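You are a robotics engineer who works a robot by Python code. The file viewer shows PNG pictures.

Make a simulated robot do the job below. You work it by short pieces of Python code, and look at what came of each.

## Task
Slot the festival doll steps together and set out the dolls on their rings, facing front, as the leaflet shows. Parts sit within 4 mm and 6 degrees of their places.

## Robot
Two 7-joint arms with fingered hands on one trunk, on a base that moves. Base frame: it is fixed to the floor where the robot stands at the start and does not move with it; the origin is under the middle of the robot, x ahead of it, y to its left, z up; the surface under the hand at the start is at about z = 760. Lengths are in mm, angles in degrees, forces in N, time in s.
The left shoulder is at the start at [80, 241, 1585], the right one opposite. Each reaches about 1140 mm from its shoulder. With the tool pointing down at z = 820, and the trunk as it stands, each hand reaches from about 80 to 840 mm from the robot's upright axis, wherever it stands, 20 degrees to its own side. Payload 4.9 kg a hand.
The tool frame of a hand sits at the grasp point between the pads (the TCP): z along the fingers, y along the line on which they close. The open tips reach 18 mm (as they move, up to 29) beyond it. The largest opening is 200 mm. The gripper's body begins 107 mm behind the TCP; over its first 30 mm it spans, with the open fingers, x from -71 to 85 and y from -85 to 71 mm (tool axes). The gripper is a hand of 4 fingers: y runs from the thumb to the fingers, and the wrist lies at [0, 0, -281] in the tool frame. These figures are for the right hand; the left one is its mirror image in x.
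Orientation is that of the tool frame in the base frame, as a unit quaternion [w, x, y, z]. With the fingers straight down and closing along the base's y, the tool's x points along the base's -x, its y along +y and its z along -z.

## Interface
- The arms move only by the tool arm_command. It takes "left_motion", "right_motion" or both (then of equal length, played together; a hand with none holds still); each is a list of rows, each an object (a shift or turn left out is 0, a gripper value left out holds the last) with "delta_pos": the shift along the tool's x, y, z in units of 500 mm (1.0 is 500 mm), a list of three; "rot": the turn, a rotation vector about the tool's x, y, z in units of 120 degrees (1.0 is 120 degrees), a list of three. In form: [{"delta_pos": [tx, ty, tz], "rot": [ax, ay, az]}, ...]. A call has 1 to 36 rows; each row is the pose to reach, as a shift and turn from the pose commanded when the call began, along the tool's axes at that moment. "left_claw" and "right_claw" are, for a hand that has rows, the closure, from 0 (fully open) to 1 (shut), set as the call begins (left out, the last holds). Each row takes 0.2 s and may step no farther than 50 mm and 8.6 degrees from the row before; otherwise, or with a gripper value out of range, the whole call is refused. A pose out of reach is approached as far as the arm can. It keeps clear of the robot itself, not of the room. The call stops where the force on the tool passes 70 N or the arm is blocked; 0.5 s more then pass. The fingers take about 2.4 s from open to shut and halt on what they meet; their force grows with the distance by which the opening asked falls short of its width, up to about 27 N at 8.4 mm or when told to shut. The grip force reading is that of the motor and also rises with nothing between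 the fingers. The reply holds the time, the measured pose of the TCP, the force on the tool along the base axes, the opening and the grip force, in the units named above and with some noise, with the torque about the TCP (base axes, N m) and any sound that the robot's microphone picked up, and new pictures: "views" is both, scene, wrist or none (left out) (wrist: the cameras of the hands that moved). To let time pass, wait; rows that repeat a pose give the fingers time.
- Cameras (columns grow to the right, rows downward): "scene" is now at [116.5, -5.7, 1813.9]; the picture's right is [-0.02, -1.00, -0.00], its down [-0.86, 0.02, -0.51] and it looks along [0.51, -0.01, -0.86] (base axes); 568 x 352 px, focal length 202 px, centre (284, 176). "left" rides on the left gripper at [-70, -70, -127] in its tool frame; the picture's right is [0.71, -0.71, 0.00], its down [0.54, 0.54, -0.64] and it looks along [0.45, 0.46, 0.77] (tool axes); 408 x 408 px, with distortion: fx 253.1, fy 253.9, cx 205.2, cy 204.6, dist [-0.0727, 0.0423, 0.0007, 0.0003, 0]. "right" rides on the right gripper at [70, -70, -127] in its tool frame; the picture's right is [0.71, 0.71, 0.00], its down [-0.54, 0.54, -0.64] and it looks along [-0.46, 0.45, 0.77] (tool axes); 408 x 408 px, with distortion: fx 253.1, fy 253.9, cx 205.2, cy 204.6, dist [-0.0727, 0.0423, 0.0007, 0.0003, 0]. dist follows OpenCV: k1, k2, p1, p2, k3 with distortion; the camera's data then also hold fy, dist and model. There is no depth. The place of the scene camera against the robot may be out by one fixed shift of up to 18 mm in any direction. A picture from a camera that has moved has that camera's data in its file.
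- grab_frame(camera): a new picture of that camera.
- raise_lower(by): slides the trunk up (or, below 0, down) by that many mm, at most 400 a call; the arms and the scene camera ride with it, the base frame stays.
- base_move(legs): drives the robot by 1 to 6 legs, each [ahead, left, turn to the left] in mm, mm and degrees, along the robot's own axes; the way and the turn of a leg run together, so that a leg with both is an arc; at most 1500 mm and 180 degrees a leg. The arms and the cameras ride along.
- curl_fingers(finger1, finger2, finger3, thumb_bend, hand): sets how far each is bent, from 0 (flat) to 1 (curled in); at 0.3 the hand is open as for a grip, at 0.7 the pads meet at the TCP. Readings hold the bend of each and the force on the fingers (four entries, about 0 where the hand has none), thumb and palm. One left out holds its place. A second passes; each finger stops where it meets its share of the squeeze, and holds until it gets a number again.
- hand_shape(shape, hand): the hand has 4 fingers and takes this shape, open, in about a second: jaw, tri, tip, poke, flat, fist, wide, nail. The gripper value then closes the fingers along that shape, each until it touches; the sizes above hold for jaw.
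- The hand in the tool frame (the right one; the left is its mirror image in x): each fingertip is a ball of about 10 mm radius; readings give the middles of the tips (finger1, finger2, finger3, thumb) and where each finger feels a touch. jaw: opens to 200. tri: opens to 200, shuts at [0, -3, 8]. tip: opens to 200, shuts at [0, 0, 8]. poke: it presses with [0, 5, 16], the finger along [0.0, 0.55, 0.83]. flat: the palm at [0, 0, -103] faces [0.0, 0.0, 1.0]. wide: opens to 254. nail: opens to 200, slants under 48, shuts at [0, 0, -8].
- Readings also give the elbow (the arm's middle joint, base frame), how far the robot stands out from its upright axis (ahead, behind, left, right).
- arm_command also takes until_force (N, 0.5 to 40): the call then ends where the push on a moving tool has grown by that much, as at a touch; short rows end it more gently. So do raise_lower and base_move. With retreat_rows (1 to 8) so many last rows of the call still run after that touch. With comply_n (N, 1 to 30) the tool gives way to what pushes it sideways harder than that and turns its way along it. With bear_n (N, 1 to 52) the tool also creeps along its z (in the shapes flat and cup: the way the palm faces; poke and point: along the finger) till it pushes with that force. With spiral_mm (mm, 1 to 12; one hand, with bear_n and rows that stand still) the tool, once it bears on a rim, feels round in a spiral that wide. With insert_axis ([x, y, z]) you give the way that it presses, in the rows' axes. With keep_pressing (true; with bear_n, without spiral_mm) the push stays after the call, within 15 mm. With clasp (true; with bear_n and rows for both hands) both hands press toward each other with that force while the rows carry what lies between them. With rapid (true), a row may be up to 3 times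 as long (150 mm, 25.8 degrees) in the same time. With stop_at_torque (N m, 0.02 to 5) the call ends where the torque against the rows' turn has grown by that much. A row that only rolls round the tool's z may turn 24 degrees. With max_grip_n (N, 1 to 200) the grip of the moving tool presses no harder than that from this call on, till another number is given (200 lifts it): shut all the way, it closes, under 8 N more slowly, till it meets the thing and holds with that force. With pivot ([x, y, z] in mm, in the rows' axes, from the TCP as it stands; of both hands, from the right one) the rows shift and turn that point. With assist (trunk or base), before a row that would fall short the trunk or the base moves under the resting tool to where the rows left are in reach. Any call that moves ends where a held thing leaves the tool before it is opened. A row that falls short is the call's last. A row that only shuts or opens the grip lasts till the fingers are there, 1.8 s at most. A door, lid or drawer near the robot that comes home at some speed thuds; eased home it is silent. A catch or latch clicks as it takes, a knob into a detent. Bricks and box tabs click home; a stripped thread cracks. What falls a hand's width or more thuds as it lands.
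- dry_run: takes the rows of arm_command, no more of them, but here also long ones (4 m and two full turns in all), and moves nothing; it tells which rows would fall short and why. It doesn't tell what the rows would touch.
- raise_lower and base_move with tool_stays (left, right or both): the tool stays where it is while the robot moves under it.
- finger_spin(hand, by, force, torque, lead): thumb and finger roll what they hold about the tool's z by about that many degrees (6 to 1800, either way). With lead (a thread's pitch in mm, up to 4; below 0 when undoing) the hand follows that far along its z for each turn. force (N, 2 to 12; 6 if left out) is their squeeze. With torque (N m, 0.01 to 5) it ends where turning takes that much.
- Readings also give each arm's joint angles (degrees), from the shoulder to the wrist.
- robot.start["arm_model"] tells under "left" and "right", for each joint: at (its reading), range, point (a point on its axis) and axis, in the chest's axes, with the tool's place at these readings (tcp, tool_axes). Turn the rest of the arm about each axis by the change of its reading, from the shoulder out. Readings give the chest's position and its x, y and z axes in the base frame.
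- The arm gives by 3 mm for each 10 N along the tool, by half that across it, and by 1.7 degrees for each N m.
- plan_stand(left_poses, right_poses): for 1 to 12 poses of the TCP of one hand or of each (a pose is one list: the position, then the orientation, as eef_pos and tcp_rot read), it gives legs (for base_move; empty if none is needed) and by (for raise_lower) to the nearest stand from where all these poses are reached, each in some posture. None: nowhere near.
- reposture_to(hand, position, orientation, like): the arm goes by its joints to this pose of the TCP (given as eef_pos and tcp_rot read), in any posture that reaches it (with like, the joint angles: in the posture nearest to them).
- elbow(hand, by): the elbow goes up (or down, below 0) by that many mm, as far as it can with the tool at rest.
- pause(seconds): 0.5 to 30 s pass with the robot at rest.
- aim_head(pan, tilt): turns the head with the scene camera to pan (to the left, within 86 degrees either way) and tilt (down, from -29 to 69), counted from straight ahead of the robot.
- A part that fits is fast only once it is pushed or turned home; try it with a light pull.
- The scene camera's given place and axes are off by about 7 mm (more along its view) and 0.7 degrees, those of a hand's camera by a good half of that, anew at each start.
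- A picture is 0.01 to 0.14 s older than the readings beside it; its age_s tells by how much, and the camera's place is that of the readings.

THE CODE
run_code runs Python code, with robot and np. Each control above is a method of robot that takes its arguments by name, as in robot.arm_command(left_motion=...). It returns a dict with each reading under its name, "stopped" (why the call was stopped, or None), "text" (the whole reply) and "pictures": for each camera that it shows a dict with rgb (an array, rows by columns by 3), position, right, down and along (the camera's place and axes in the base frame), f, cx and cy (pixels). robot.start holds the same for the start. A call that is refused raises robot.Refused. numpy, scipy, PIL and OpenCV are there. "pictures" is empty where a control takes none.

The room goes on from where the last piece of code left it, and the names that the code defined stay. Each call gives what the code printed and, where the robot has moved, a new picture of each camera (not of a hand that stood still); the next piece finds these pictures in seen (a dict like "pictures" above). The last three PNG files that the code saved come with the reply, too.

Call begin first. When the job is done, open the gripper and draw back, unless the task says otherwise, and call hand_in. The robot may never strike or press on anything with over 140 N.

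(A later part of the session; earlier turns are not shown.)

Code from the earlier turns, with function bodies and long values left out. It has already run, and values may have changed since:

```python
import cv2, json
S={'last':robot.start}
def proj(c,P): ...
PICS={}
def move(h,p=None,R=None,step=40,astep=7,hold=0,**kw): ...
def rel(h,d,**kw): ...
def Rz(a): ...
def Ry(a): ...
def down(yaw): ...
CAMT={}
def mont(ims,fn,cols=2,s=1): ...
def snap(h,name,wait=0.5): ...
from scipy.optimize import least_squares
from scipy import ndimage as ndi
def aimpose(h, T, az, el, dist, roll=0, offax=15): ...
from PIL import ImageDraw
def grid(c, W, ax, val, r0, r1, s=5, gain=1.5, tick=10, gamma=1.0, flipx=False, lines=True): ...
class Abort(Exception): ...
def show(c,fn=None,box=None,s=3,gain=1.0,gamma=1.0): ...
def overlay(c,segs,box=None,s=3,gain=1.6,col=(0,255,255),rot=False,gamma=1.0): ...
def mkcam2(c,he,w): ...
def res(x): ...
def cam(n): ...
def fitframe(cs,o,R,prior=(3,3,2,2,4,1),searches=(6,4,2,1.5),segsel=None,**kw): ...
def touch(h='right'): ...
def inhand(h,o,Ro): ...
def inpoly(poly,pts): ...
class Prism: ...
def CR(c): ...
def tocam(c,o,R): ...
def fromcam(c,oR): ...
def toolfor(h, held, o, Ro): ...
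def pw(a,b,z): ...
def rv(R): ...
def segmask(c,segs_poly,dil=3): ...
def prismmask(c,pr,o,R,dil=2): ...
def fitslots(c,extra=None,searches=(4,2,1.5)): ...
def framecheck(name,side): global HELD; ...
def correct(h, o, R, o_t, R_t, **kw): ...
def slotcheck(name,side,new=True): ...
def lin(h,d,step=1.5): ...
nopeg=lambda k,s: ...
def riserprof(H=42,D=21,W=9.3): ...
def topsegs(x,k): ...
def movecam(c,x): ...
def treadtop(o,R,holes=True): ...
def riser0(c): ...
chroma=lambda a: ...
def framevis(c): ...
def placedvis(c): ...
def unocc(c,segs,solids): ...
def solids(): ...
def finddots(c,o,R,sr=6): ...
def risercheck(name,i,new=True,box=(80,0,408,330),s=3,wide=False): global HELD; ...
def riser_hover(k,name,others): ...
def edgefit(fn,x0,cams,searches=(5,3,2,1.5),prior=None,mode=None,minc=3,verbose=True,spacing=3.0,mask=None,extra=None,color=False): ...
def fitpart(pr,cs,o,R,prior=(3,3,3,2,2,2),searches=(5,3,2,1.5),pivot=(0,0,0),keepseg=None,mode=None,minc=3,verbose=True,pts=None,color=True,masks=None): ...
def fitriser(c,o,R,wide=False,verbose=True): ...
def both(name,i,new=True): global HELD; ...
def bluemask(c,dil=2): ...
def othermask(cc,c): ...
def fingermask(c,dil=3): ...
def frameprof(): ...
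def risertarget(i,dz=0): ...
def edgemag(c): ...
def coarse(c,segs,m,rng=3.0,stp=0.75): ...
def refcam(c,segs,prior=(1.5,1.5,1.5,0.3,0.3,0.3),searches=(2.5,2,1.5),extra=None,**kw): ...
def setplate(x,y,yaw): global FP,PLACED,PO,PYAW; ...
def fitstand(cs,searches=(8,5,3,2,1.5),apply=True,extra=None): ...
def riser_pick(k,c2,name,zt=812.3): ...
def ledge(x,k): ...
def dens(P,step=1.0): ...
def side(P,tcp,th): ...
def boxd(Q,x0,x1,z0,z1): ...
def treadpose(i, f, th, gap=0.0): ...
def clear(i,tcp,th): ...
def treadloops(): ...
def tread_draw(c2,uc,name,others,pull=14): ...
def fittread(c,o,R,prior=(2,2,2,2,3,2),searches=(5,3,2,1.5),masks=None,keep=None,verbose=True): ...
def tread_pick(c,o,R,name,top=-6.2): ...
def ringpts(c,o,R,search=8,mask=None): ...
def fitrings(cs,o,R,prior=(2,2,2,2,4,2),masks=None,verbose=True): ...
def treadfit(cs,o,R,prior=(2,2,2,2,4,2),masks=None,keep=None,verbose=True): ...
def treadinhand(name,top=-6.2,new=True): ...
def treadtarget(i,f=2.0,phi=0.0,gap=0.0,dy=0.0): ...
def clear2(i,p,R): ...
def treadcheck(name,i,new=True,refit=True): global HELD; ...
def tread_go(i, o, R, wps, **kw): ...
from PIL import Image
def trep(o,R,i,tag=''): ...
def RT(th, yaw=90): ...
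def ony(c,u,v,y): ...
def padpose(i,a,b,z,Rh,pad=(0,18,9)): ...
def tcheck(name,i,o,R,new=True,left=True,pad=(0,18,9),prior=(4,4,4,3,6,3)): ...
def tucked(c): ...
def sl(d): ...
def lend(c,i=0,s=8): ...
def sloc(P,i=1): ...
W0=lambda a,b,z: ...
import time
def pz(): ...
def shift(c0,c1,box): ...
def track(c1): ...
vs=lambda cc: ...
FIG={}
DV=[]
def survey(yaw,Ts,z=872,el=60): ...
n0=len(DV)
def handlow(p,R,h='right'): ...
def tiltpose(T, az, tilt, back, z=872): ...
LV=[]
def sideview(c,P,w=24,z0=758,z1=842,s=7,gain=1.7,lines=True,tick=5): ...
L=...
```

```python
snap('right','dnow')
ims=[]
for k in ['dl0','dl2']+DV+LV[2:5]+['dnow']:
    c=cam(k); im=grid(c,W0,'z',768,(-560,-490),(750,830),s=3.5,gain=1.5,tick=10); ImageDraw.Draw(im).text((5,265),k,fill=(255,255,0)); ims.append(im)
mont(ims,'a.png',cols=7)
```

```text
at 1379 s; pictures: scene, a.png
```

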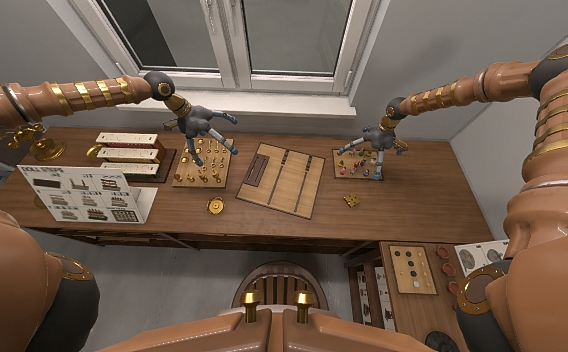

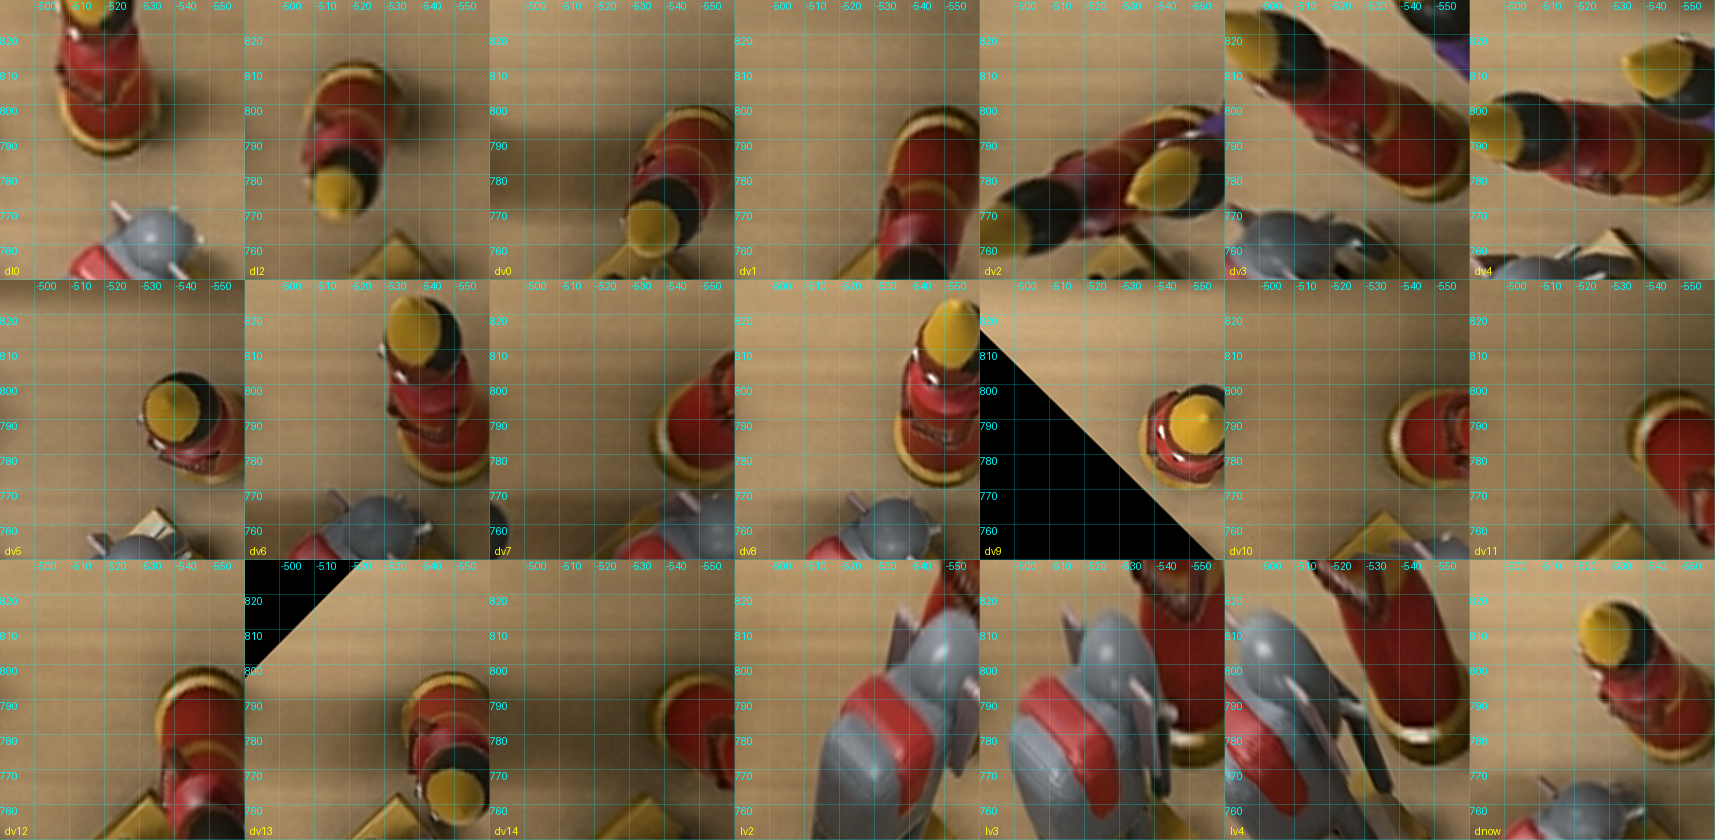

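```python
Q=np.array([792,-535,810.]); L=[]
for k in PICS:
    if k.startswith(('dv','lv')): continue
    try: c_=cam(k)
    except Exception as e: continue
    z=(Q-c_['position'])@c_['along']
    if z<50: continue
    d=(Q-c_['position']); 
    if z/np.linalg.norm(d)<0.7: continue
    u,v=proj(c_,Q)[0]
    if 10<u<398 and 10<v<320: L.append((k,round(float(np.linalg.norm(d))),round(c_.get('time',-1)) if 'time' in c_ else None))
print(L)
sel=[k for k,d,_ in L if d<950][:24]
ims=[]
for k in sel:
    c=cam(k); u,v=proj(c,Q)[0]; dd=np.linalg.norm(Q-c['position']); w=int(110*253/dd)
    im=overlay(c,[([798.6,-521.9,765],[798.6,-521.9,840])],box=(int(u-w),int(v-w),int(u+w),int(v+w)),s=150/w,gain=1.5); ImageDraw.Draw(im).text((5,5),k,fill=(255,255,0)); ims.append(im.resize((300,300)))
mont(ims,'a.png',cols=6)
```

```text
[('tr3', 658, None), ('tr4', 672, None), ('tr5', 614, None), ('tr10', 730, None), ('tr12', 523, None), ('tr15', 616, None), ('dl0', 300, None), ('dl1', 302, None), ('dl2', 355, None), ('cl1', 528, None), ('cl3', 610, None), ('cl4', 655, None), ('cl5', 717, None), ('cl7', 564, None), ('h1l', 975, None), ('o0', 1634, None), ('r12l', 1634, None), ('r13l', 1634, None), ('r14l', 1634, None), ('r15l', 1634, None), ('o1', 1634, None), ('th0', 1580, None), ('th1', 1580, None), ('s2l', 1676, None), ('s3l', 1676, None), ('s4l', 1677, None), ('s5l', 1677, None), ('s6l', 1677, None), ('s7l', 1633, None), ('u2l', 1630, None), ('u3l', 1676, None), ('u4l', 1630, None), ('u5l', 1630, None), ('u6l', 1630, None), ('o2', 1630, None), ('th2', 1581, None), ('th3', 1581, None), ('t5l', 1632, None), ('t6l', 1632, None), ('t7l', 1632, None), ('t8l', 1632, None), ('t9l', 1632, None), ('t0r1l', 1631, None), ('t0r2l', 1631, None), ('t0r4l', 1631, None), ('t0r5l', 1631, None), ('fs60',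 1631, None), ('fs45', 1631, None), ('fs35', 1631, None), ('fs25', 1631, None), ('t0r6l', 1631, None), ('fs', 1631, None), ('g1l', 1631, None), ('p1l', 1631, None), ('p3l', 1631, None), ('p4l', 1631, None), ('p5l', 1631, None), ('p6l', 1631, None), ('p7l', 1631, None), ('p8l', 1631, None), ('p9l', 1631, None), ('p10l', 1631, None), ('p11l', 1631, None), ('p12l', 1631, None), ('p13l', 1631, None), ('p14l', 1631, None), ('p15l', 1630, None), ('p16l', 1630, None), ('q1l', 1631, None), ('m5l', 1637, None), ('m6l', 1637, None), ('m7l', 1637, None), ('m8l', 1637, None), ('m10l', 1672, None), ('m11l', 1672, None), ('m12l', 1672, None), ('m13l', 1672, None), ('n5l', 1677, None), ('n6l', 1677, None), ('n7l', 1677, None), ('s0l', 1677, None), ('s1l', 1676, None), ('u0l', 1676, None), ('dnow', 284, None)]
at 1379 s; pictures: a.png
```

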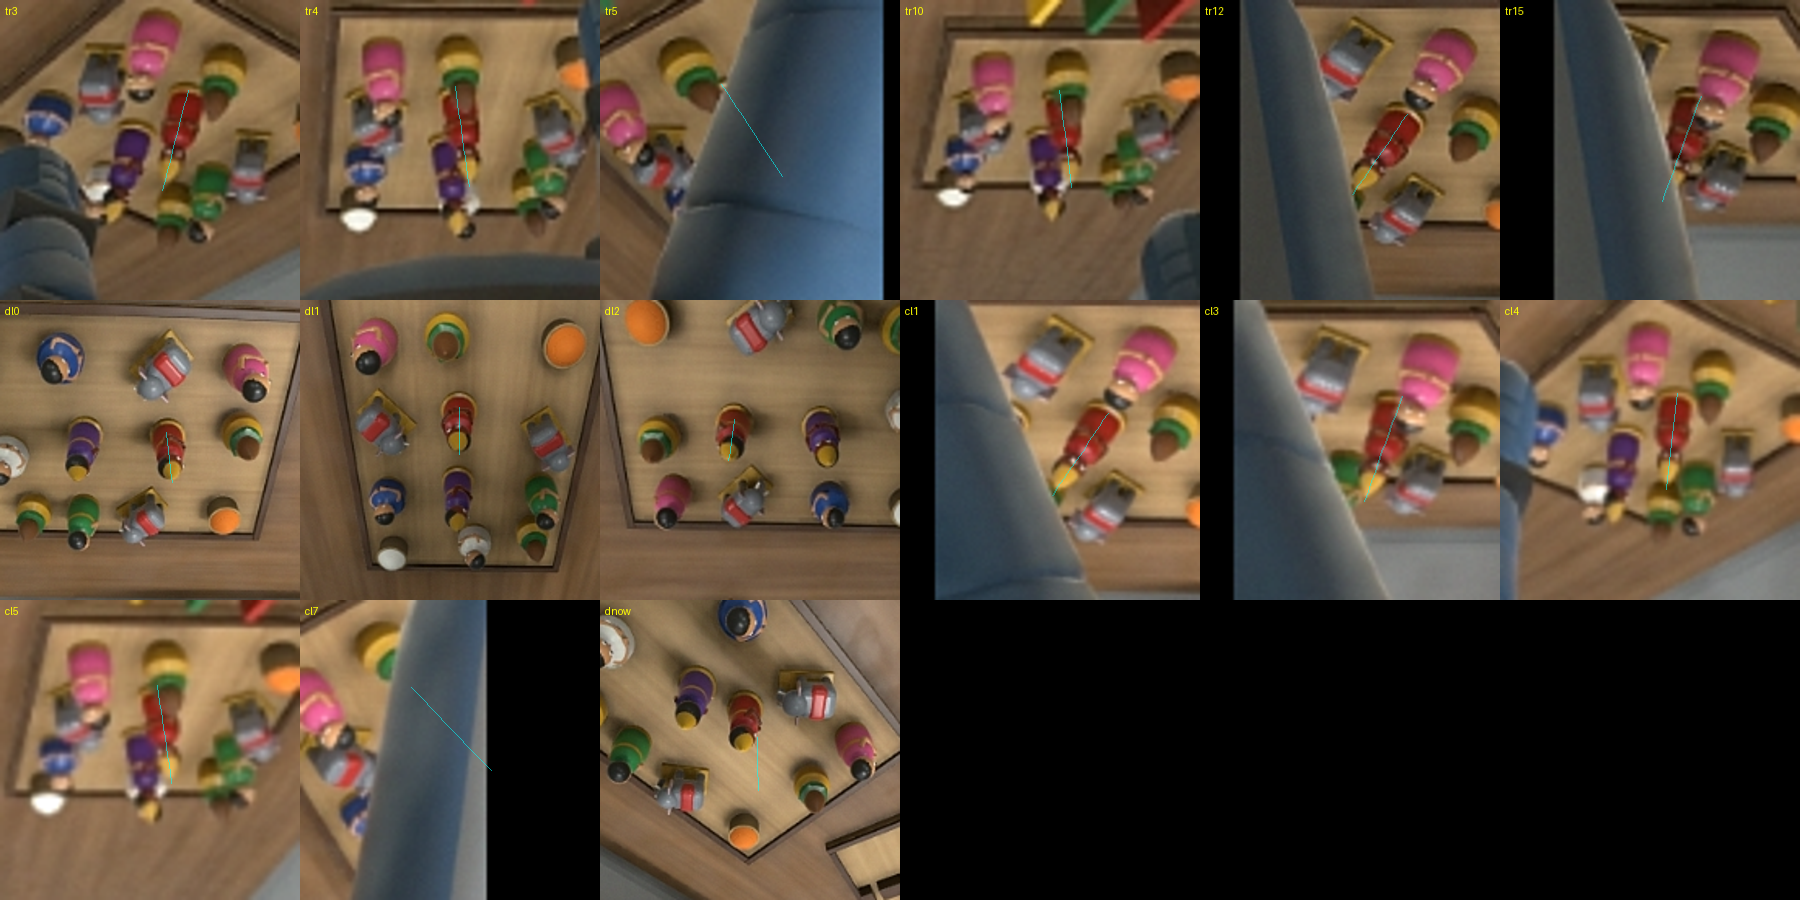

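```python
c0=cam(snap('right','w0')); robot.pause(seconds=30); robot.pause(seconds=30); c1=cam(snap('right','w1'))
FIG['red']=np.array([785.5,-549.5,828.4])
for k,P in FIG.items():
    u,v=proj(c0,[P[0],P[1],790])[0]
    if 28<u<380 and 28<v<380: print(k,shift(c0,c1,(int(u-15),int(v-15),int(u+15),int(v+15))))
D=np.clip(128+4*(c1['rgb'].astype(float)/c1['rgb'].mean()*c0['rgb'].mean()-c0['rgb']),0,255).astype(np.uint8)
Image.fromarray(D[:260,20:330]).resize((1240,1040),Image.LANCZOS).save('a.png')
```

```text
pink [0. 0.]
blue [0. 0.]
white [0. 0.]
green [0. 0.]
red [0. 0.]
purple [0.  0.1]
kA [0. 0.]
kB [-0.  0.]
obowl [0. 0.]
eA [0. 0.]
eB [0. 0.]
at 1440 s; pictures: scene, a.png
```

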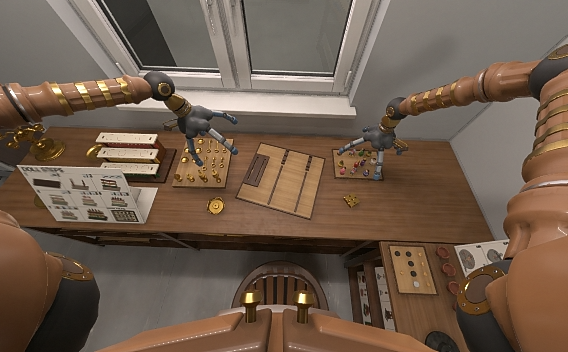

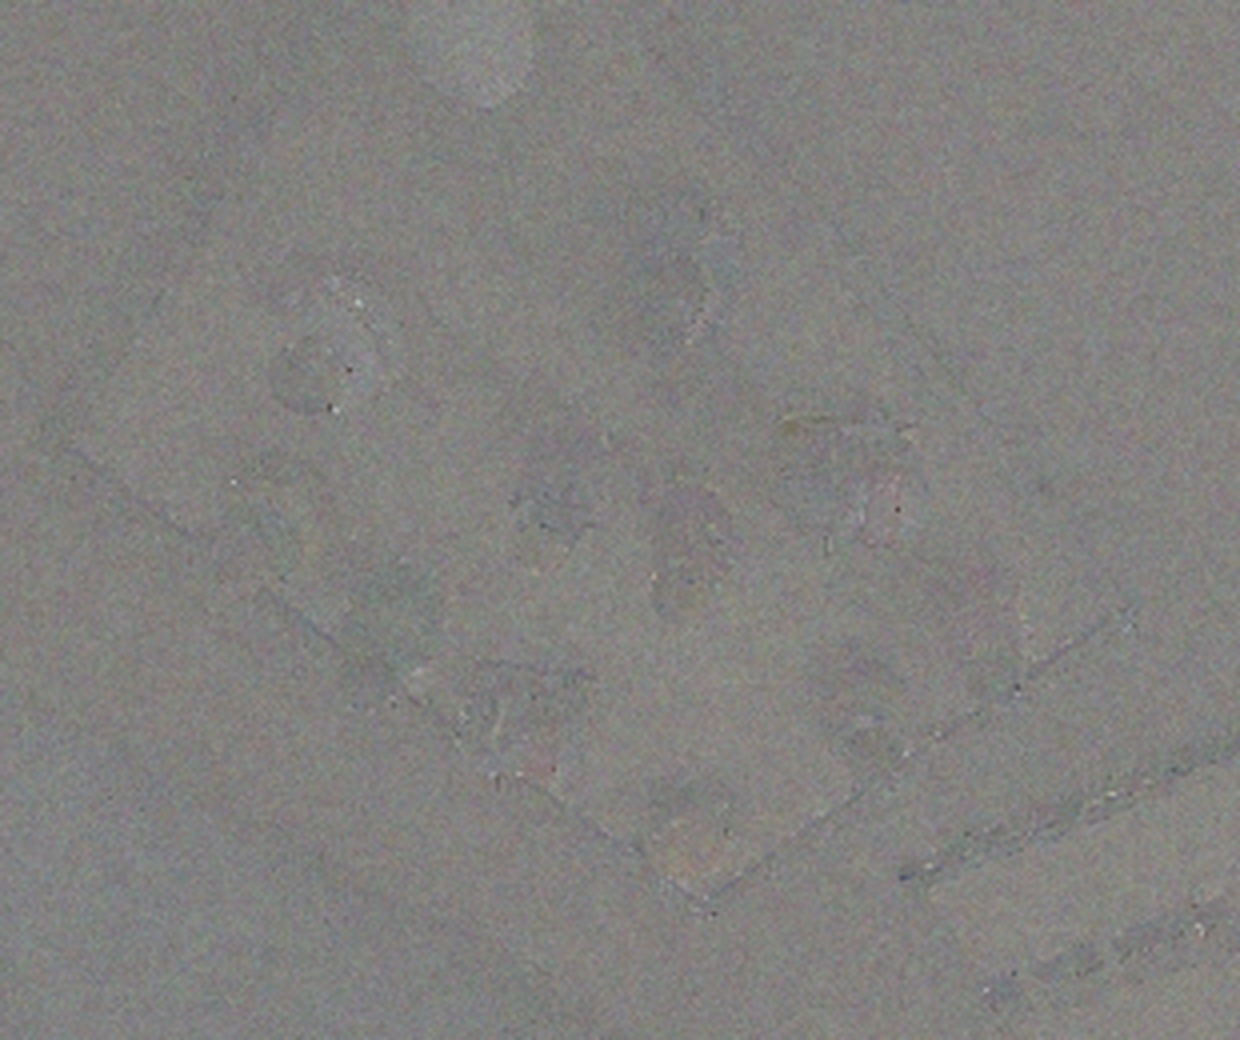

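```python
def rimsegs(x):
    cx,cy,yaw,ha,hb,w,z=x; W=lambda a,b:np.array([cx,cy,z])+Rz(yaw)@[a,b,0]; out=[]
    for A,B in ((ha,hb),(ha-w,hb-w)):
        for e in (-1,1):
            out+=[(W(A*e,-(B-8)+(B-8)/3*j),W(A*e,-(B-8)+(B-8)/3*(j+1)),None) for j in range(6)]+[(W(-(A-8)+(A-8)/2*j,B*e),W(-(A-8)+(A-8)/2*(j+1),B*e),None) for j in range(4)]
    return out
cs=[cam(k) for k in DV+LV+['dnow']]
def figblob(c,P,r=19,top=None):
    M=np.zeros((408,408),np.uint8); th=np.linspace(0,2*np.pi,16)
    Q=np.concatenate([np.c_[P[0]+rr*np.cos(th),P[1]+rr*np.sin(th),np.full(16,z)] for z,rr in ((765,r),(790,r),(top or P[2]+12,r*0.6))])
    if ((Q-c['position'])@c['along']).min()<20 or np.abs(proj(c,Q)).max()>900: return M>0
    cv2.fillConvexPoly(M,cv2.convexHull(proj(c,Q).astype(np.int32)),1); return M>0
MS=[fingermask(c)|np.any([figblob(c,P,26 if k[0]=='e' else 19) for k,P in FIG.items()],0) for c in cs]
x0=np.array([804,-559,-1.0,99,134,6,771.])
x=edgefit(lambda x,k:rimsegs(x),x0,cs,searches=(5,3,2,1.5),mask=lambda k,q:not MS[k][int(q[1]),int(q[0])],color=True,spacing=6)
RIM=x
mont([overlay(cs[k],rimsegs(x),box=(0,0,408,300),s=2.2,gain=1.7) for k in (3,9,17,19)],'a.png')
```

```text
fit [804.07, -561.32, -1.3, 100.0, 135.67, 7.12, 771.24] n 2348 med 0.55 per view [110, 98, 130, 138, 121, 97, 91, 117, 86, 60, 108, 123, 77, 58, 125, 99, 61, 133, 162, 84, 91, 54, 125]
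at 1440 s; pictures: a.png
```

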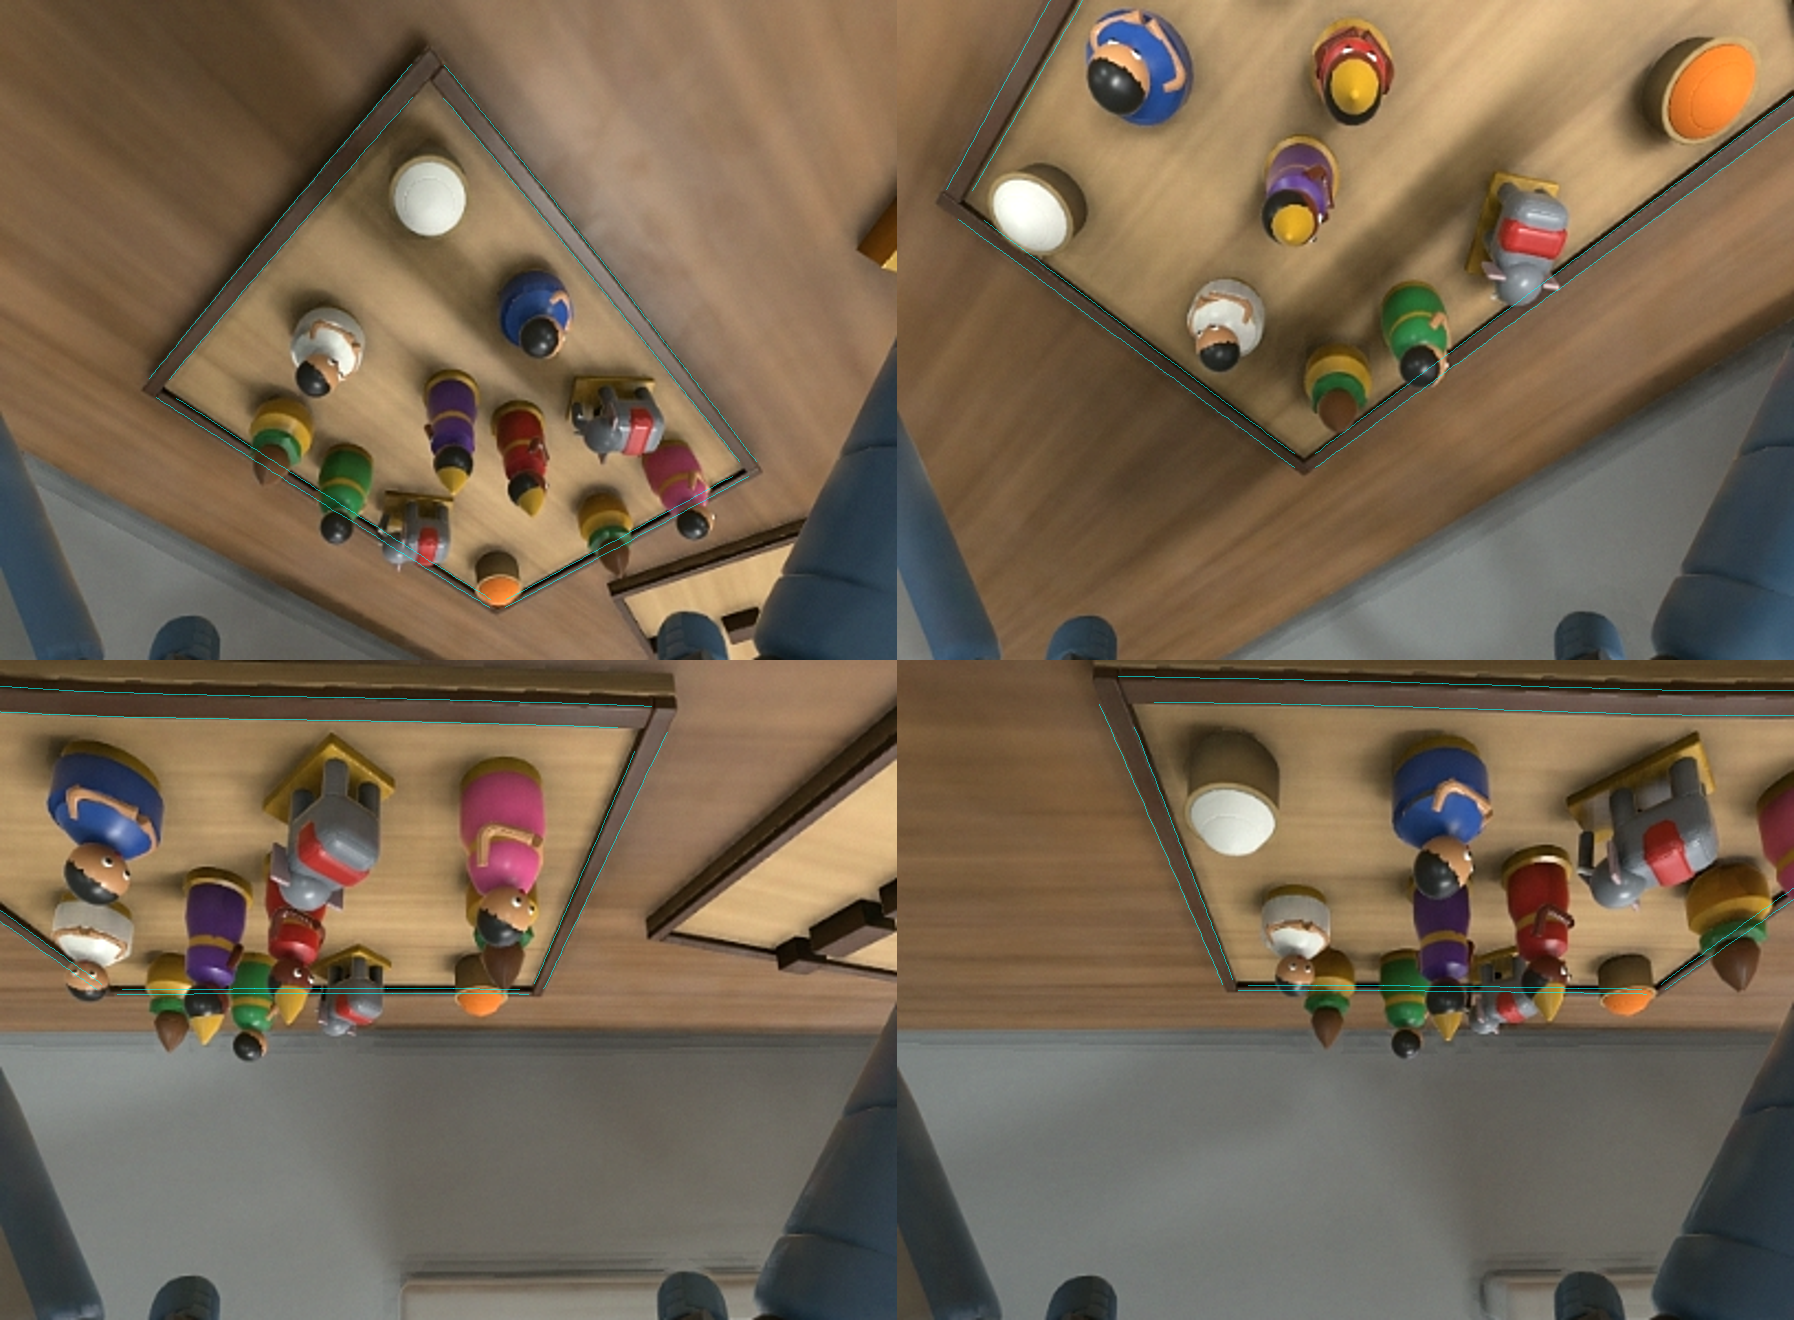

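```python
FZ=766.0
class Lathe:
    N=40
    def __init__(s,pts,edges,head=None,top=None):
        s.pts=np.array(pts,float); s.edges=edges; s.head=None if head is None else np.array(head,float); s.top=None if top is None else np.array(top,float)
    def vec(s): return np.concatenate([s.pts.ravel()[1:]]+[a.ravel() for a in (s.head,s.top) if a is not None])
    def withvec(s,v):
        n=s.pts.size-1; pts=np.r_[0,v[:n]].reshape(-1,2); k=n; head=top=None
        if s.head is not None: head=v[k:k+2]; k+=2
        if s.top is not None: top=v[k:].reshape(-1,2)
        return Lathe(pts,s.edges,head,top)
    def prof(s):
        P=[s.pts]
        if s.head is not None:
            a=np.radians(np.linspace(-55,42 if s.top is not None else 89.9,10)); P.append(np.c_[s.head[0]+s.head[1]*np.sin(a),s.head[1]*np.cos(a)])
        if s.top is not None: P.append(s.top)
        return np.concatenate(P)
    def rad(s,h):
        P=s.prof(); return np.interp(h,np.maximum.accumulate(P[:,0])+1e-4*np.arange(len(P)),P[:,1],left=-9,right=-9)
    def inside(s,Q,m=0.35): return np.hypot(Q[...,0],Q[...,1])<s.rad(Q[...,2])-m
    def verts(s):
        P=s.prof(); th=np.arange(s.N)*2*np.pi/s.N
        return np.stack([P[:,1,None]*np.cos(th),P[:,1,None]*np.sin(th),P[:,0,None]+0*th],-1)
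    def idx(s,C):
        V=s.verts(); V1=np.roll(V,-1,1); n=np.cross(V1[:-1]-V[:-1]+V1[1:]-V[1:],V[1:]-V[:-1]+V1[1:]-V1[:-1]); mid=(V[:-1]+V[1:]+V1[:-1]+V1[1:])/4
        F=((C-mid)*n).sum(-1)>0; m=len(V); out=[]
        Fp=np.r_[np.full((1,s.N),C[2]<0),F,np.full((1,s.N),C[2]>V[-1,0,2])]
        for i in range(m):
            sil=(Fp[i]!=Fp[i+1])|((Fp[i]|Fp[i+1]) if i in s.edges else False)
            out+=[(i*s.N+j,i*s.N+(j+1)%s.N) for j in np.nonzero(sil)[0]]
        for i,j in zip(*np.nonzero(F!=np.roll(F,1,1))): out.append((i*s.N+j,(i+1)*s.N+j))
        out=np.array(out); W=V.reshape(-1,3); M=(W[out[:,0]]+W[out[:,1]])/2
        return out[~hidden(s,M,C)]
    def segs(s,C):
        W=s.verts().reshape(-1,3); return W[s.idx(C)]
def hidden(m,M,C,L=90,mg=0.35,t0=1.0):
    d=C-M; d/=np.linalg.norm(d,axis=1)[:,None]; return m.inside(M[:,None]+d[:,None]*np.arange(t0,L,1.0)[None,:,None],mg).any(1)
MOD={'king':Lathe([(0,14),(4,14),(4.2,12),(20,12),(30,9.6),(34,9.8),(42,10),(46,8),(48.5,5)],[0,1,2,4,5],head=(55.5,8.7),top=[(62.2,6),(72.5,0.5)]),
'lady':Lathe([(0,14.2),(3,14.2),(17,14),(25,11.6),(28.5,11.2),(34,10.6),(39,8.6),(42,5)],[0,1,3,4],head=(49,8.5)),
'sit':Lathe([(0,15.2),(3,15.2),(19,15.2),(20.5,14.6),(25,12),(30,5.5)],[0,1,2],head=(37.5,9)),
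'kal':Lathe([(0,10.5),(9,14.8),(18,14.8),(24,9.5),(27,9),(31,11.5),(31.3,7.3),(37,8.6),(44,6.5),(53,0.5)],[0,2]),
'bowl':Lathe([(0,14),(20,14.2),(22,15),(22.2,12.8),(28,8.5),(31,3),(31.5,0.3)],[0,2,3])}
MOD['queen']=MOD['king'].withvec(MOD['king'].vec()*1.0); MOD['queen'].pts[3:,0]*=0.945; MOD['queen'].head[0]*=0.945; MOD['queen'].top[:,0]*=0.945
TYP={'pink':'lady','green':'lady','blue':'sit','white':'sit','red':'queen','purple':'king','kA':'kal','kB':'kal','wbowl':'bowl','obowl':'bowl','eA':'ele','eB':'ele'}
class Blob:
    def inside(s,Q,m=0): return (np.hypot(Q[...,0],Q[...,1])<25)&(Q[...,2]<44)&(Q[...,2]>0)
MOD['ele']=Blob()
POS={k:(np.array([P[0],P[1],FZ]),np.eye(3)) for k,P in FIG.items()}
POS['eA']=(np.array([742.,-527,FZ]),np.eye(3)); POS['eB']=(np.array([869.,-541,FZ]),np.eye(3))
def visidx(c,k,POS_=None):
    POS_=POS_ or POS; o,R=POS_[k]; m=MOD[TYP[k]]; I=m.idx(R.T@(c['position']-o)); W=m.verts().reshape(-1,3); M=o+W[I].mean(1)@R.T; ok=np.ones(len(I),bool)
    for j,(oj,Rj) in POS_.items():
        if j!=k and np.linalg.norm(oj-o)<150: ok&=~hidden(MOD[TYP[j]],(M-oj)@Rj,Rj.T@(c['position']-oj),L=170,mg=-1.5)
    return I[ok]
def figsegs(c,k,POS_=None):
    POS_=POS_ or POS; o,R=POS_[k]; return o+MOD[TYP[k]].verts().reshape(-1,3)[visidx(c,k,POS_)]@R.T
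def inview(c,P,m=25):
    d=np.array(P)-c['position']
    if d@c['along']<0.72*np.linalg.norm(d): return False
    u,v=proj(c,P)[0]; return m<u<408-m and m<v<315
def figzoom(c,k,segs=None,w=45,px=330,POS_=None,gain=1.7,h=30):
    o,R=(POS_ or POS)[k]; Q=o+R@[0,0,h]; u,v=proj(c,Q)[0]; n=int(w*253/((Q-c['position'])@c['along'])); u,v=int(u),int(v)
    return overlay(c,figsegs(c,k,POS_) if segs is None else segs,box=(u-n,v-n,u+n,v+n),s=px/(2*n),gain=gain,rot=True)
CS={k:cam(k) for k in DV+LV+['dnow']}
L=[('kA','lv0'),('red','lv1'),('purple','lv6'),('pink','lv1'),('green','lv6'),('blue','lv4'),('white','lv6'),('wbowl','lv4'),('obowl','lv0'),('kB','lv6')]
mont([figzoom(CS[v],k,px=360) for k,v in L],'a.png',cols=5)
```

```text
at 1440 s; pictures: a.png
```

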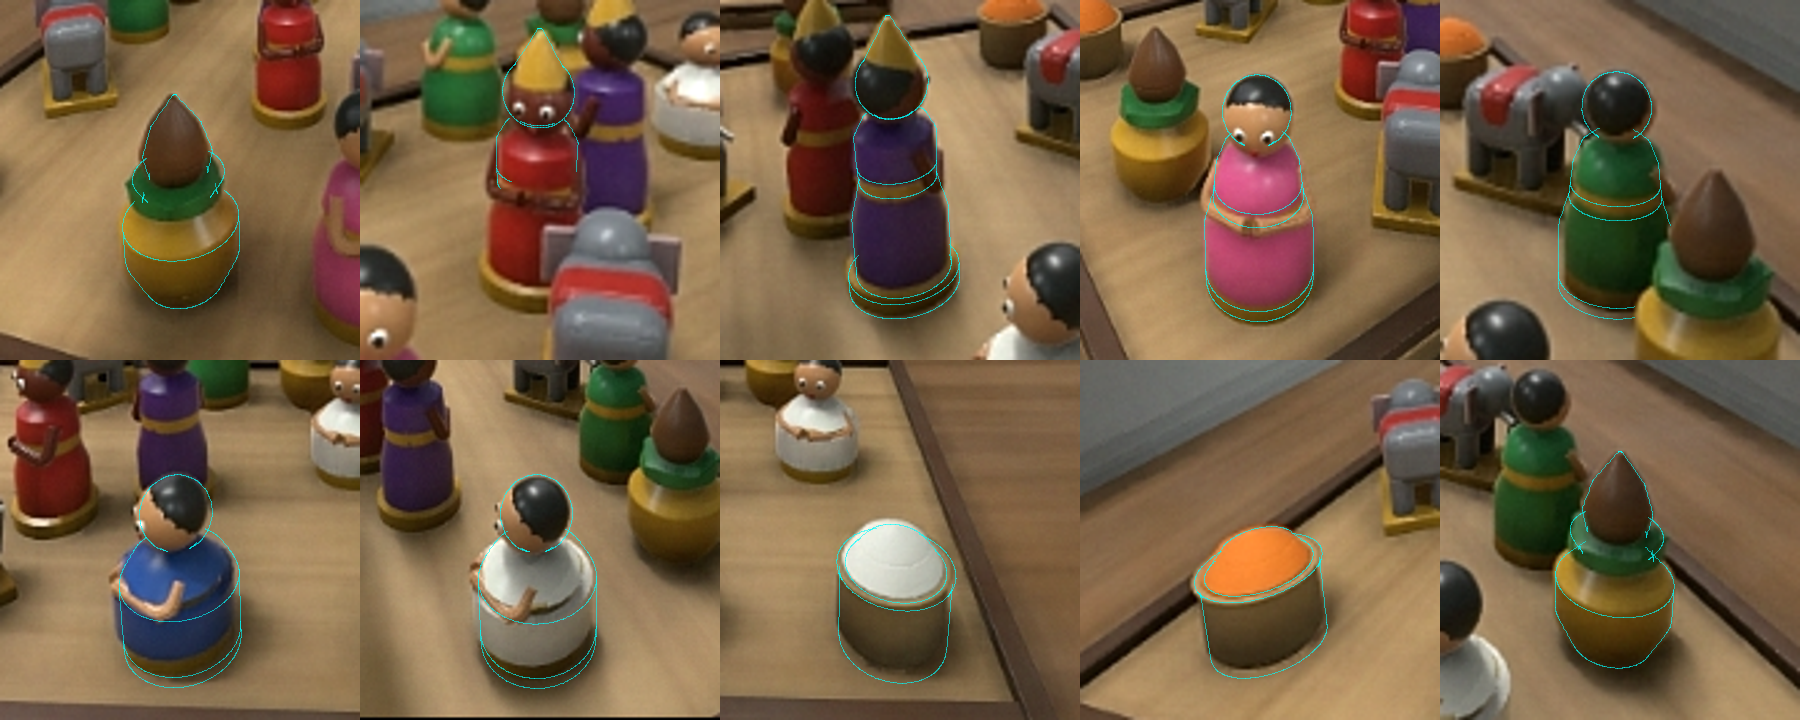

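```python
def smooth(c):
    if 'G' not in c: c['G']=ndi.gaussian_filter(np.sqrt(c['rgb'].astype(np.float32))*12,(0.5,0.5,0))
    return c['G']
def emeasure(c,SG,sr,mask=None,minc=4):
    if len(SG)==0: return np.zeros(0,int),np.zeros((0,2)),np.zeros((0,2))
    G=smooth(c); a=proj(c,SG[:,0]); b=proj(c,SG[:,1]); p=(a+b)/2; t=b-a; L=np.linalg.norm(t,axis=1); t/=L[:,None]+1e-9; n=np.c_[-t[:,1],t[:,0]]
    ok=(L>0.5)&(p>5).all(1)&(p<402).all(1)
    if mask is not None: ok[ok]=~mask[p[ok,1].astype(int),p[ok,0].astype(int)]
    I=np.nonzero(ok)[0]; p,t,n=p[I],t[I],n[I]
    if len(I)==0: return I,p,n
    ss=np.arange(-sr-0.5,sr+0.51,0.125); s2=ss[4:-4]
    X=p[:,None,None]+ss[None,None,:,None]*n[:,None,None]+np.array([-0.8,0,0.8])[None,:,None,None]*t[:,None,None]
    pr=np.stack([ndi.map_coordinates(G[...,ch],[X[...,1],X[...,0]],order=3,prefilter=False).mean(1) for ch in range(3)],-1)
    d=pr[:,8:]-pr[:,:-8]; dm=d.mean(-1,keepdims=True); gd=np.sqrt((dm**2)[...,0]+3*((d-dm)**2).mean(-1))
    j=gd.argmax(1); r=np.arange(len(I)); good=(gd[r,j]>minc)&(j>0)&(j<gd.shape[1]-1); j=np.clip(j,1,gd.shape[1]-2)
    o=0.5*(gd[r,j-1]-gd[r,j+1])/(gd[r,j-1]-2*gd[r,j]+gd[r,j+1]-1e-9)
    return I[good],(p+n*(s2[j]+o*0.125)[:,None])[good],n[good]
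def rob(e,fs): return np.sign(e)*fs*np.sqrt(np.log1p((e/fs)**2))
def geomask(c,r=13.5):
    M=np.zeros((408,408),np.uint8); p,R=c['tcp']
    for f,(t,e) in enumerate(zip(c['tips'],([1,0,0],[0,1,0],[-1,0,0],[0,-1,0]))):
        e=np.array(e,float)*([1,1,1] if c['hand']=='right' else [-1,1,1]); t=np.array(t); r_=t@e
        if r_>125: ch=[t,t-e*16+[0,0,-19],t-e*40+[0,0,-47],e*57+[0,0,-103]]
        elif t[2]<-15: ch=[t,e*(r_+25)+[0,0,0.6*t[2]-15],e*(42+0.3*r_)+[0,0,-50],e*57+[0,0,-103]]
        else: ch=[t,t+e*((14 if f==3 else 21) if r_<70 else 4)+[0,0,-19],e*(0.55*r_+52)+[0,0,-53],e*57+[0,0,-103]]
        for A,B in zip(ch[:-1],ch[1:]):
            for w in np.linspace(0,1,12):
                Q=p+R@(A+(B-A)*w); z=(Q-c['position'])@c['along']
                if z<25: continue
                uv=proj(c,Q)[0]
                if np.abs(uv).max()<2000: cv2.circle(M,(int(uv[0]),int(uv[1])),int(r*253/z),1,-1)
    M[322:]=1; return M>0
GM={k:geomask(c) for k,c in CS.items()}; CO={k:np.zeros(3) for k in CS}
LK=[k for k in POS if TYP[k]!='ele']
FZ=767.5
for k in POS: POS[k][0][2]=FZ
for m in MOD.values():
    if isinstance(m,Lathe):
        m.pts[3 if len(m.pts)>8 else 2 if m.head is not None else 1:,0]-=1.5
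        if m.head is not None: m.head[0]-=1.5
        if m.top is not None: m.top[:,0]-=1.5
PRI={t:m.vec().copy() for t,m in MOD.items() if isinstance(m,Lathe)}
def sc(n): d=dict(CS[n]); d['position']=CS[n]['position']+CO[n]; return d
def bundle(sr,prof=True):
    global FZ
    for c in CS.values(): smooth(c)
    OB=[]
    for n in CS:
        c=sc(n)
        for k in LK:
            o,R=POS[k]
            if not inview(c,o+[0,0,25]): continue
            I=visidx(c,k); W=MOD[TYP[k]].verts().reshape(-1,3); J,uv,nn=emeasure(c,o+W[I],sr,GM[n])
            if len(J)>5: OB.append((n,k,I[J],uv,nn))
    fs=max(0.4,0.2*sr); VW={t:MOD[t].verts().reshape(-1,3) for t in PRI}
    e=lambda ob,W,o,dc:((proj(CS[ob[0]],o-dc+W[ob[2]].mean(1))-ob[3])*ob[4]).sum(1)
    for it in range(2):
        for k in LK:
            ob=[b for b in OB if b[1]==k]; x=least_squares(lambda x:rob(np.concatenate([e(b,VW[TYP[k]],np.r_[x,FZ],CO[b[0]]) for b in ob]),fs),POS[k][0][:2]).x; POS[k]=(np.r_[x,FZ],POS[k][1])
        for n in CS:
            ob=[b for b in OB if b[0]==n]
            if ob: CO[n]=least_squares(lambda x:np.r_[rob(np.concatenate([e(b,VW[TYP[b[1]]],POS[b[1]][0],x) for b in ob]),fs),x/0.7],CO[n]).x
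    if prof:
        for t in PRI:
            ob=[b for b in OB if TYP[b[1]]==t]
            def res(v):
                W=MOD[t].withvec(v[:-1]).verts().reshape(-1,3); return np.r_[rob(np.concatenate([e(b,W,POS[b[1]][0]+[0,0,v[-1]],CO[b[0]]) for b in ob]),fs),(v[:-1]-PRI[t])/0.8,v[-1]*20]
            v=least_squares(res,np.r_[MOD[t].vec(),0],max_nfev=8).x; MOD[t]=MOD[t].withvec(v[:-1])
    VW={t:MOD[t].verts().reshape(-1,3) for t in PRI}; E=np.concatenate([e(b,VW[TYP[b[1]]],POS[b[1]][0],CO[b[0]]) for b in OB])
    eb=[(e(b,VW[TYP[b[1]]],POS[b[1]][0],CO[b[0]]),b) for b in OB]
    dz=least_squares(lambda z:rob(np.concatenate([e(b,VW[TYP[b[1]]],POS[b[1]][0]+[0,0,z[0]],CO[b[0]])[(b[2]<Lathe.N).all(1)] for b in OB]),fs),[0.0]).x
    print('sr',sr,'n',len(E),'med',np.median(np.abs(E)).round(2),'base dz',dz.round(2),'mean cam',np.mean(list(CO.values()),0).round(2))
t0=time.time()
bundle(3,False); bundle(2.5); bundle(2); bundle(1.5); print(time.time()-t0)
for k in LK: print(k,POS[k][0].round(1))
for t in PRI: print(t,MOD[t].pts.round(1).tolist(),MOD[t].head,MOD[t].top)
mont([figzoom(sc(v),k,px=360) for k,v in L],'a.png',cols=5)
```

```text
sr 3 n 21427 med 0.72 base dz [0.6] mean cam [-0.1 -0.1  0.2]
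sr 2.5 n 21069 med 0.44 base dz [-0.1] mean cam [-0.2 -0.1  0.4]
sr 2 n 20830 med 0.37 base dz [-0.1] mean cam [-0.1 -0.1  0.3]
sr 1.5 n 19940 med 0.31 base dz [-0.1] mean cam [-0.1 -0.1  0.2]
38.05896615982056
pink [ 741.9 -469.4  767.5]
blue [ 735.6 -597.7  767.5]
white [ 812.  -650.2  767.5]
green [ 869.7 -594.2  767.5]
red [ 785.2 -549.3  767.5]
purple [ 796.6 -586.8  767.5]
kA [ 791.  -464.7  767.5]
kB [ 866.1 -637.1  767.5]
wbowl [ 732.6 -663.3  767.5]
obowl [ 870.9 -468.7  767.5]
king [[0.0, 14.0], [4.6, 14.0], [5.7, 11.8], [18.4, 11.6], [28.0, 9.6], [32.6, 10.0], [41.0, 9.8], [44.1, 7.5], [46.7, 4.6]] [53.6  8.3] [[60.4  6.1]
 [71.2  0.9]]
lady [[0.0, 13.9], [-0.3, 13.8], [15.6, 14.0], [23.9, 11.4], [28.8, 11.4], [32.7, 10.7], [37.1, 8.7], [40.2, 4.7]] [47.5  8.5] None
sit [[0.0, 14.1], [5.4, 15.3], [17.9, 15.4], [18.8, 14.6], [22.3, 10.9], [28.2, 5.2]] [35.5  8.8] None
kal [[0.0, 10.8], [9.6, 14.5], [17.9, 15.0], [22.3, 11.1], [25.0, 11.3], [28.6, 11.9], [29.6, 6.7], [35.2, 8.4], [42.1, 6.9], [51.8, 1.1]] None None
bowl [[0.0, 12.8], [18.5, 14.5], [20.2, 14.7], [20.3, 13.1], [26.6, 9.3], [29.8, 3.2], [30.0, 0.3]] None None
queen [[0.0, 14.0], [4.3, 13.8], [5.8, 11.9], [17.3, 11.7], [25.9, 9.5], [30.0, 9.7], [38.1, 9.3], [41.7, 7.5], [44.3, 5.0]] [49.9  8.4] [[57.4  6. ]
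 [67.1  0.6]]
at 1440 s; pictures: a.png
```

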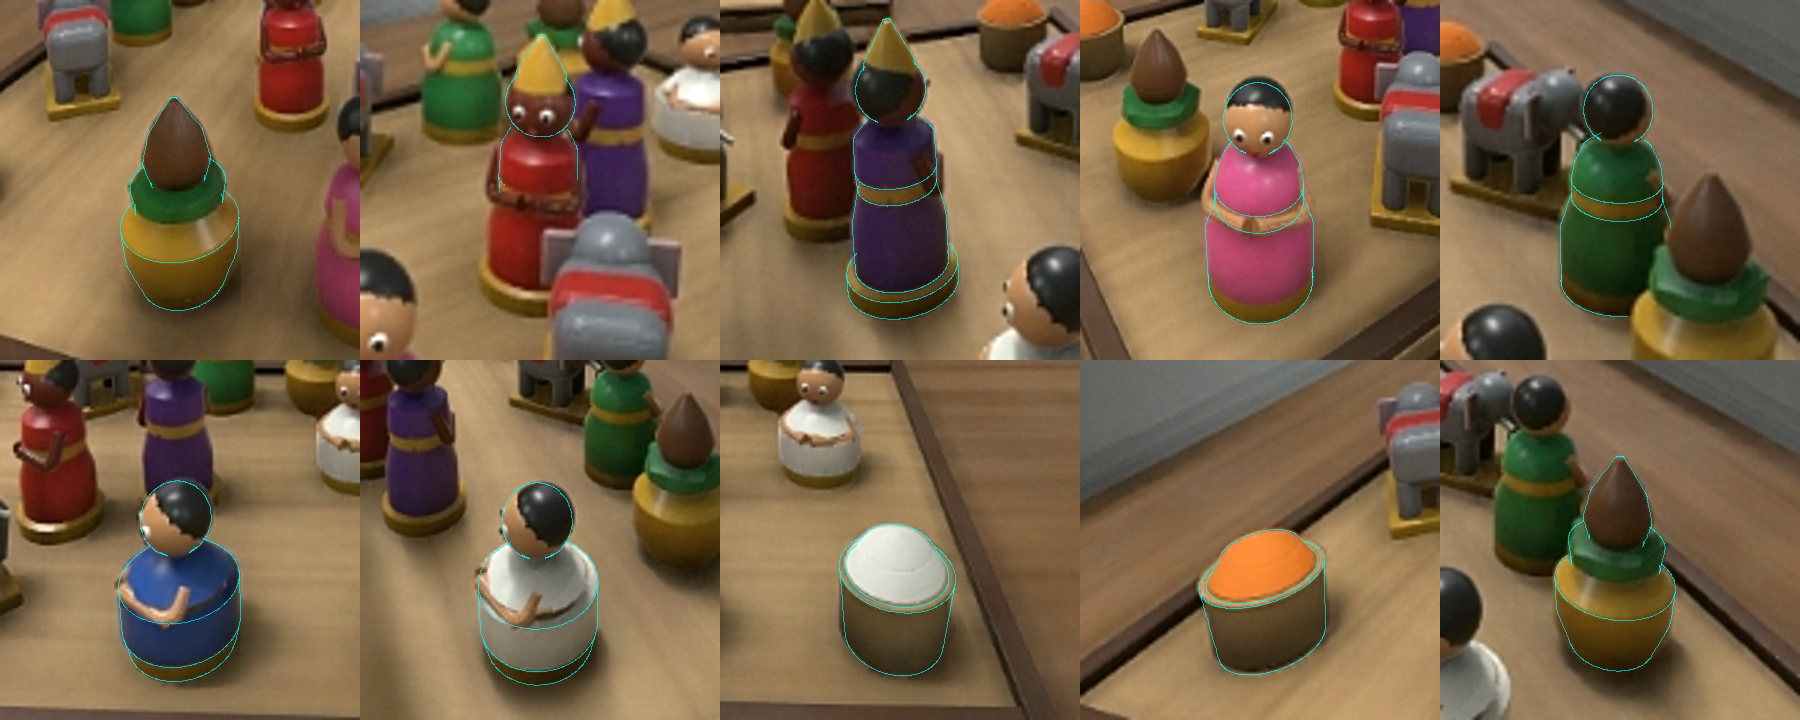

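```python
MOD['lady'].pts[1]=[4.5,14.0]; MOD['lady'].pts[0,1]=13.6
def unwrap(k,cs,masks=None,POS_=None,dh=0.4,dth=1.5,h0=8,pw_=4):
    POS_=POS_ or POS; o,R=POS_[k]; m=MOD[TYP[k]]; hs=np.arange(h0,m.head[0]+7,dh); th=np.radians(np.arange(0,360,dth))
    r=m.rad(hs); dr=np.gradient(ndi.gaussian_filter1d(r,2),hs)
    Q=np.stack([r[:,None]*np.cos(th),r[:,None]*np.sin(th),hs[:,None]+0*th],-1).reshape(-1,3); Nn=np.stack([np.cos(th)+0*r[:,None],np.sin(th)+0*r[:,None],-dr[:,None]+0*th],-1).reshape(-1,3); Nn/=np.linalg.norm(Nn,axis=1)[:,None]
    A=np.zeros((len(Q),3)); Wt=np.zeros(len(Q)); Qw=o+Q@R.T
    for ci,c in enumerate(cs):
        if not inview(c,o+R@[0,0,m.head[0]],12): continue
        C=R.T@(c['position']-o); d=C-Q; D=np.linalg.norm(d,axis=1); w=np.clip((d*Nn).sum(1)/D-0.15,0,1)**pw_*(170/D)**4; I=np.nonzero(w>1e-4)[0]
        ok=~hidden(m,Q[I],C,L=50,mg=0.6,t0=1.5)
        for j,(oj,Rj) in POS_.items():
            if j!=k and np.linalg.norm(oj-o)<110: ok&=~hidden(MOD[TYP[j]],(Qw[I]-oj)@Rj,Rj.T@(c['position']-oj),L=130,mg=-1.5,t0=8)
        I=I[ok]; uv=proj(c,Qw[I]); ok=(uv>2).all(1)&(uv<405).all(1)
        if masks is not None: ok[ok]=~masks[ci][uv[ok,1].astype(int),uv[ok,0].astype(int)]
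        I=I[ok]; uv=uv[ok]; col=np.stack([ndi.map_coordinates(c['rgb'][...,ch].astype(np.float32),[uv[:,1],uv[:,0]],order=1) for ch in range(3)],-1)
        A[I]+=col*w[I,None]; Wt[I]+=w[I]
    return (A/(Wt[:,None]+1e-9)).reshape(len(hs),len(th),3)[::-1],Wt.reshape(len(hs),len(th))[::-1],hs[::-1]
DOLLS=['purple','red','pink','green','white','blue']; UW={}; ims=[]
for k in DOLLS:
    UW[k]=unwrap(k,[sc(n) for n in CS],[GM[n] for n in CS]); im=Image.fromarray(np.clip(UW[k][0]*2.0,0,255).astype(np.uint8)); im=im.resize((720,im.height*3),Image.BICUBIC); D=ImageDraw.Draw(im)
    for a in range(0,360,30): D.line([(a*2+1,0),(a*2+1,8)],fill=(0,255,255)); D.text((a*2+3,0),str(a),fill=(0,255,255))
    ims.append(im)
mont(ims,'a.png',cols=2)
ims=[]
for k,vs_ in (('eA',('dv8','dv5','dv10')),('eB',('dv0','dv12','dv9'))):
    for v in vs_: P=POS[k][0]; ims.append(grid(sc(v),W0,'z',FZ+3,(P[1]-36,P[1]+36),(P[0]-36,P[0]+36),s=7,gain=1.8,tick=10))
mont(ims,'b.png',cols=3)
```

```text
at 1440 s; pictures: a.png, b.png
```

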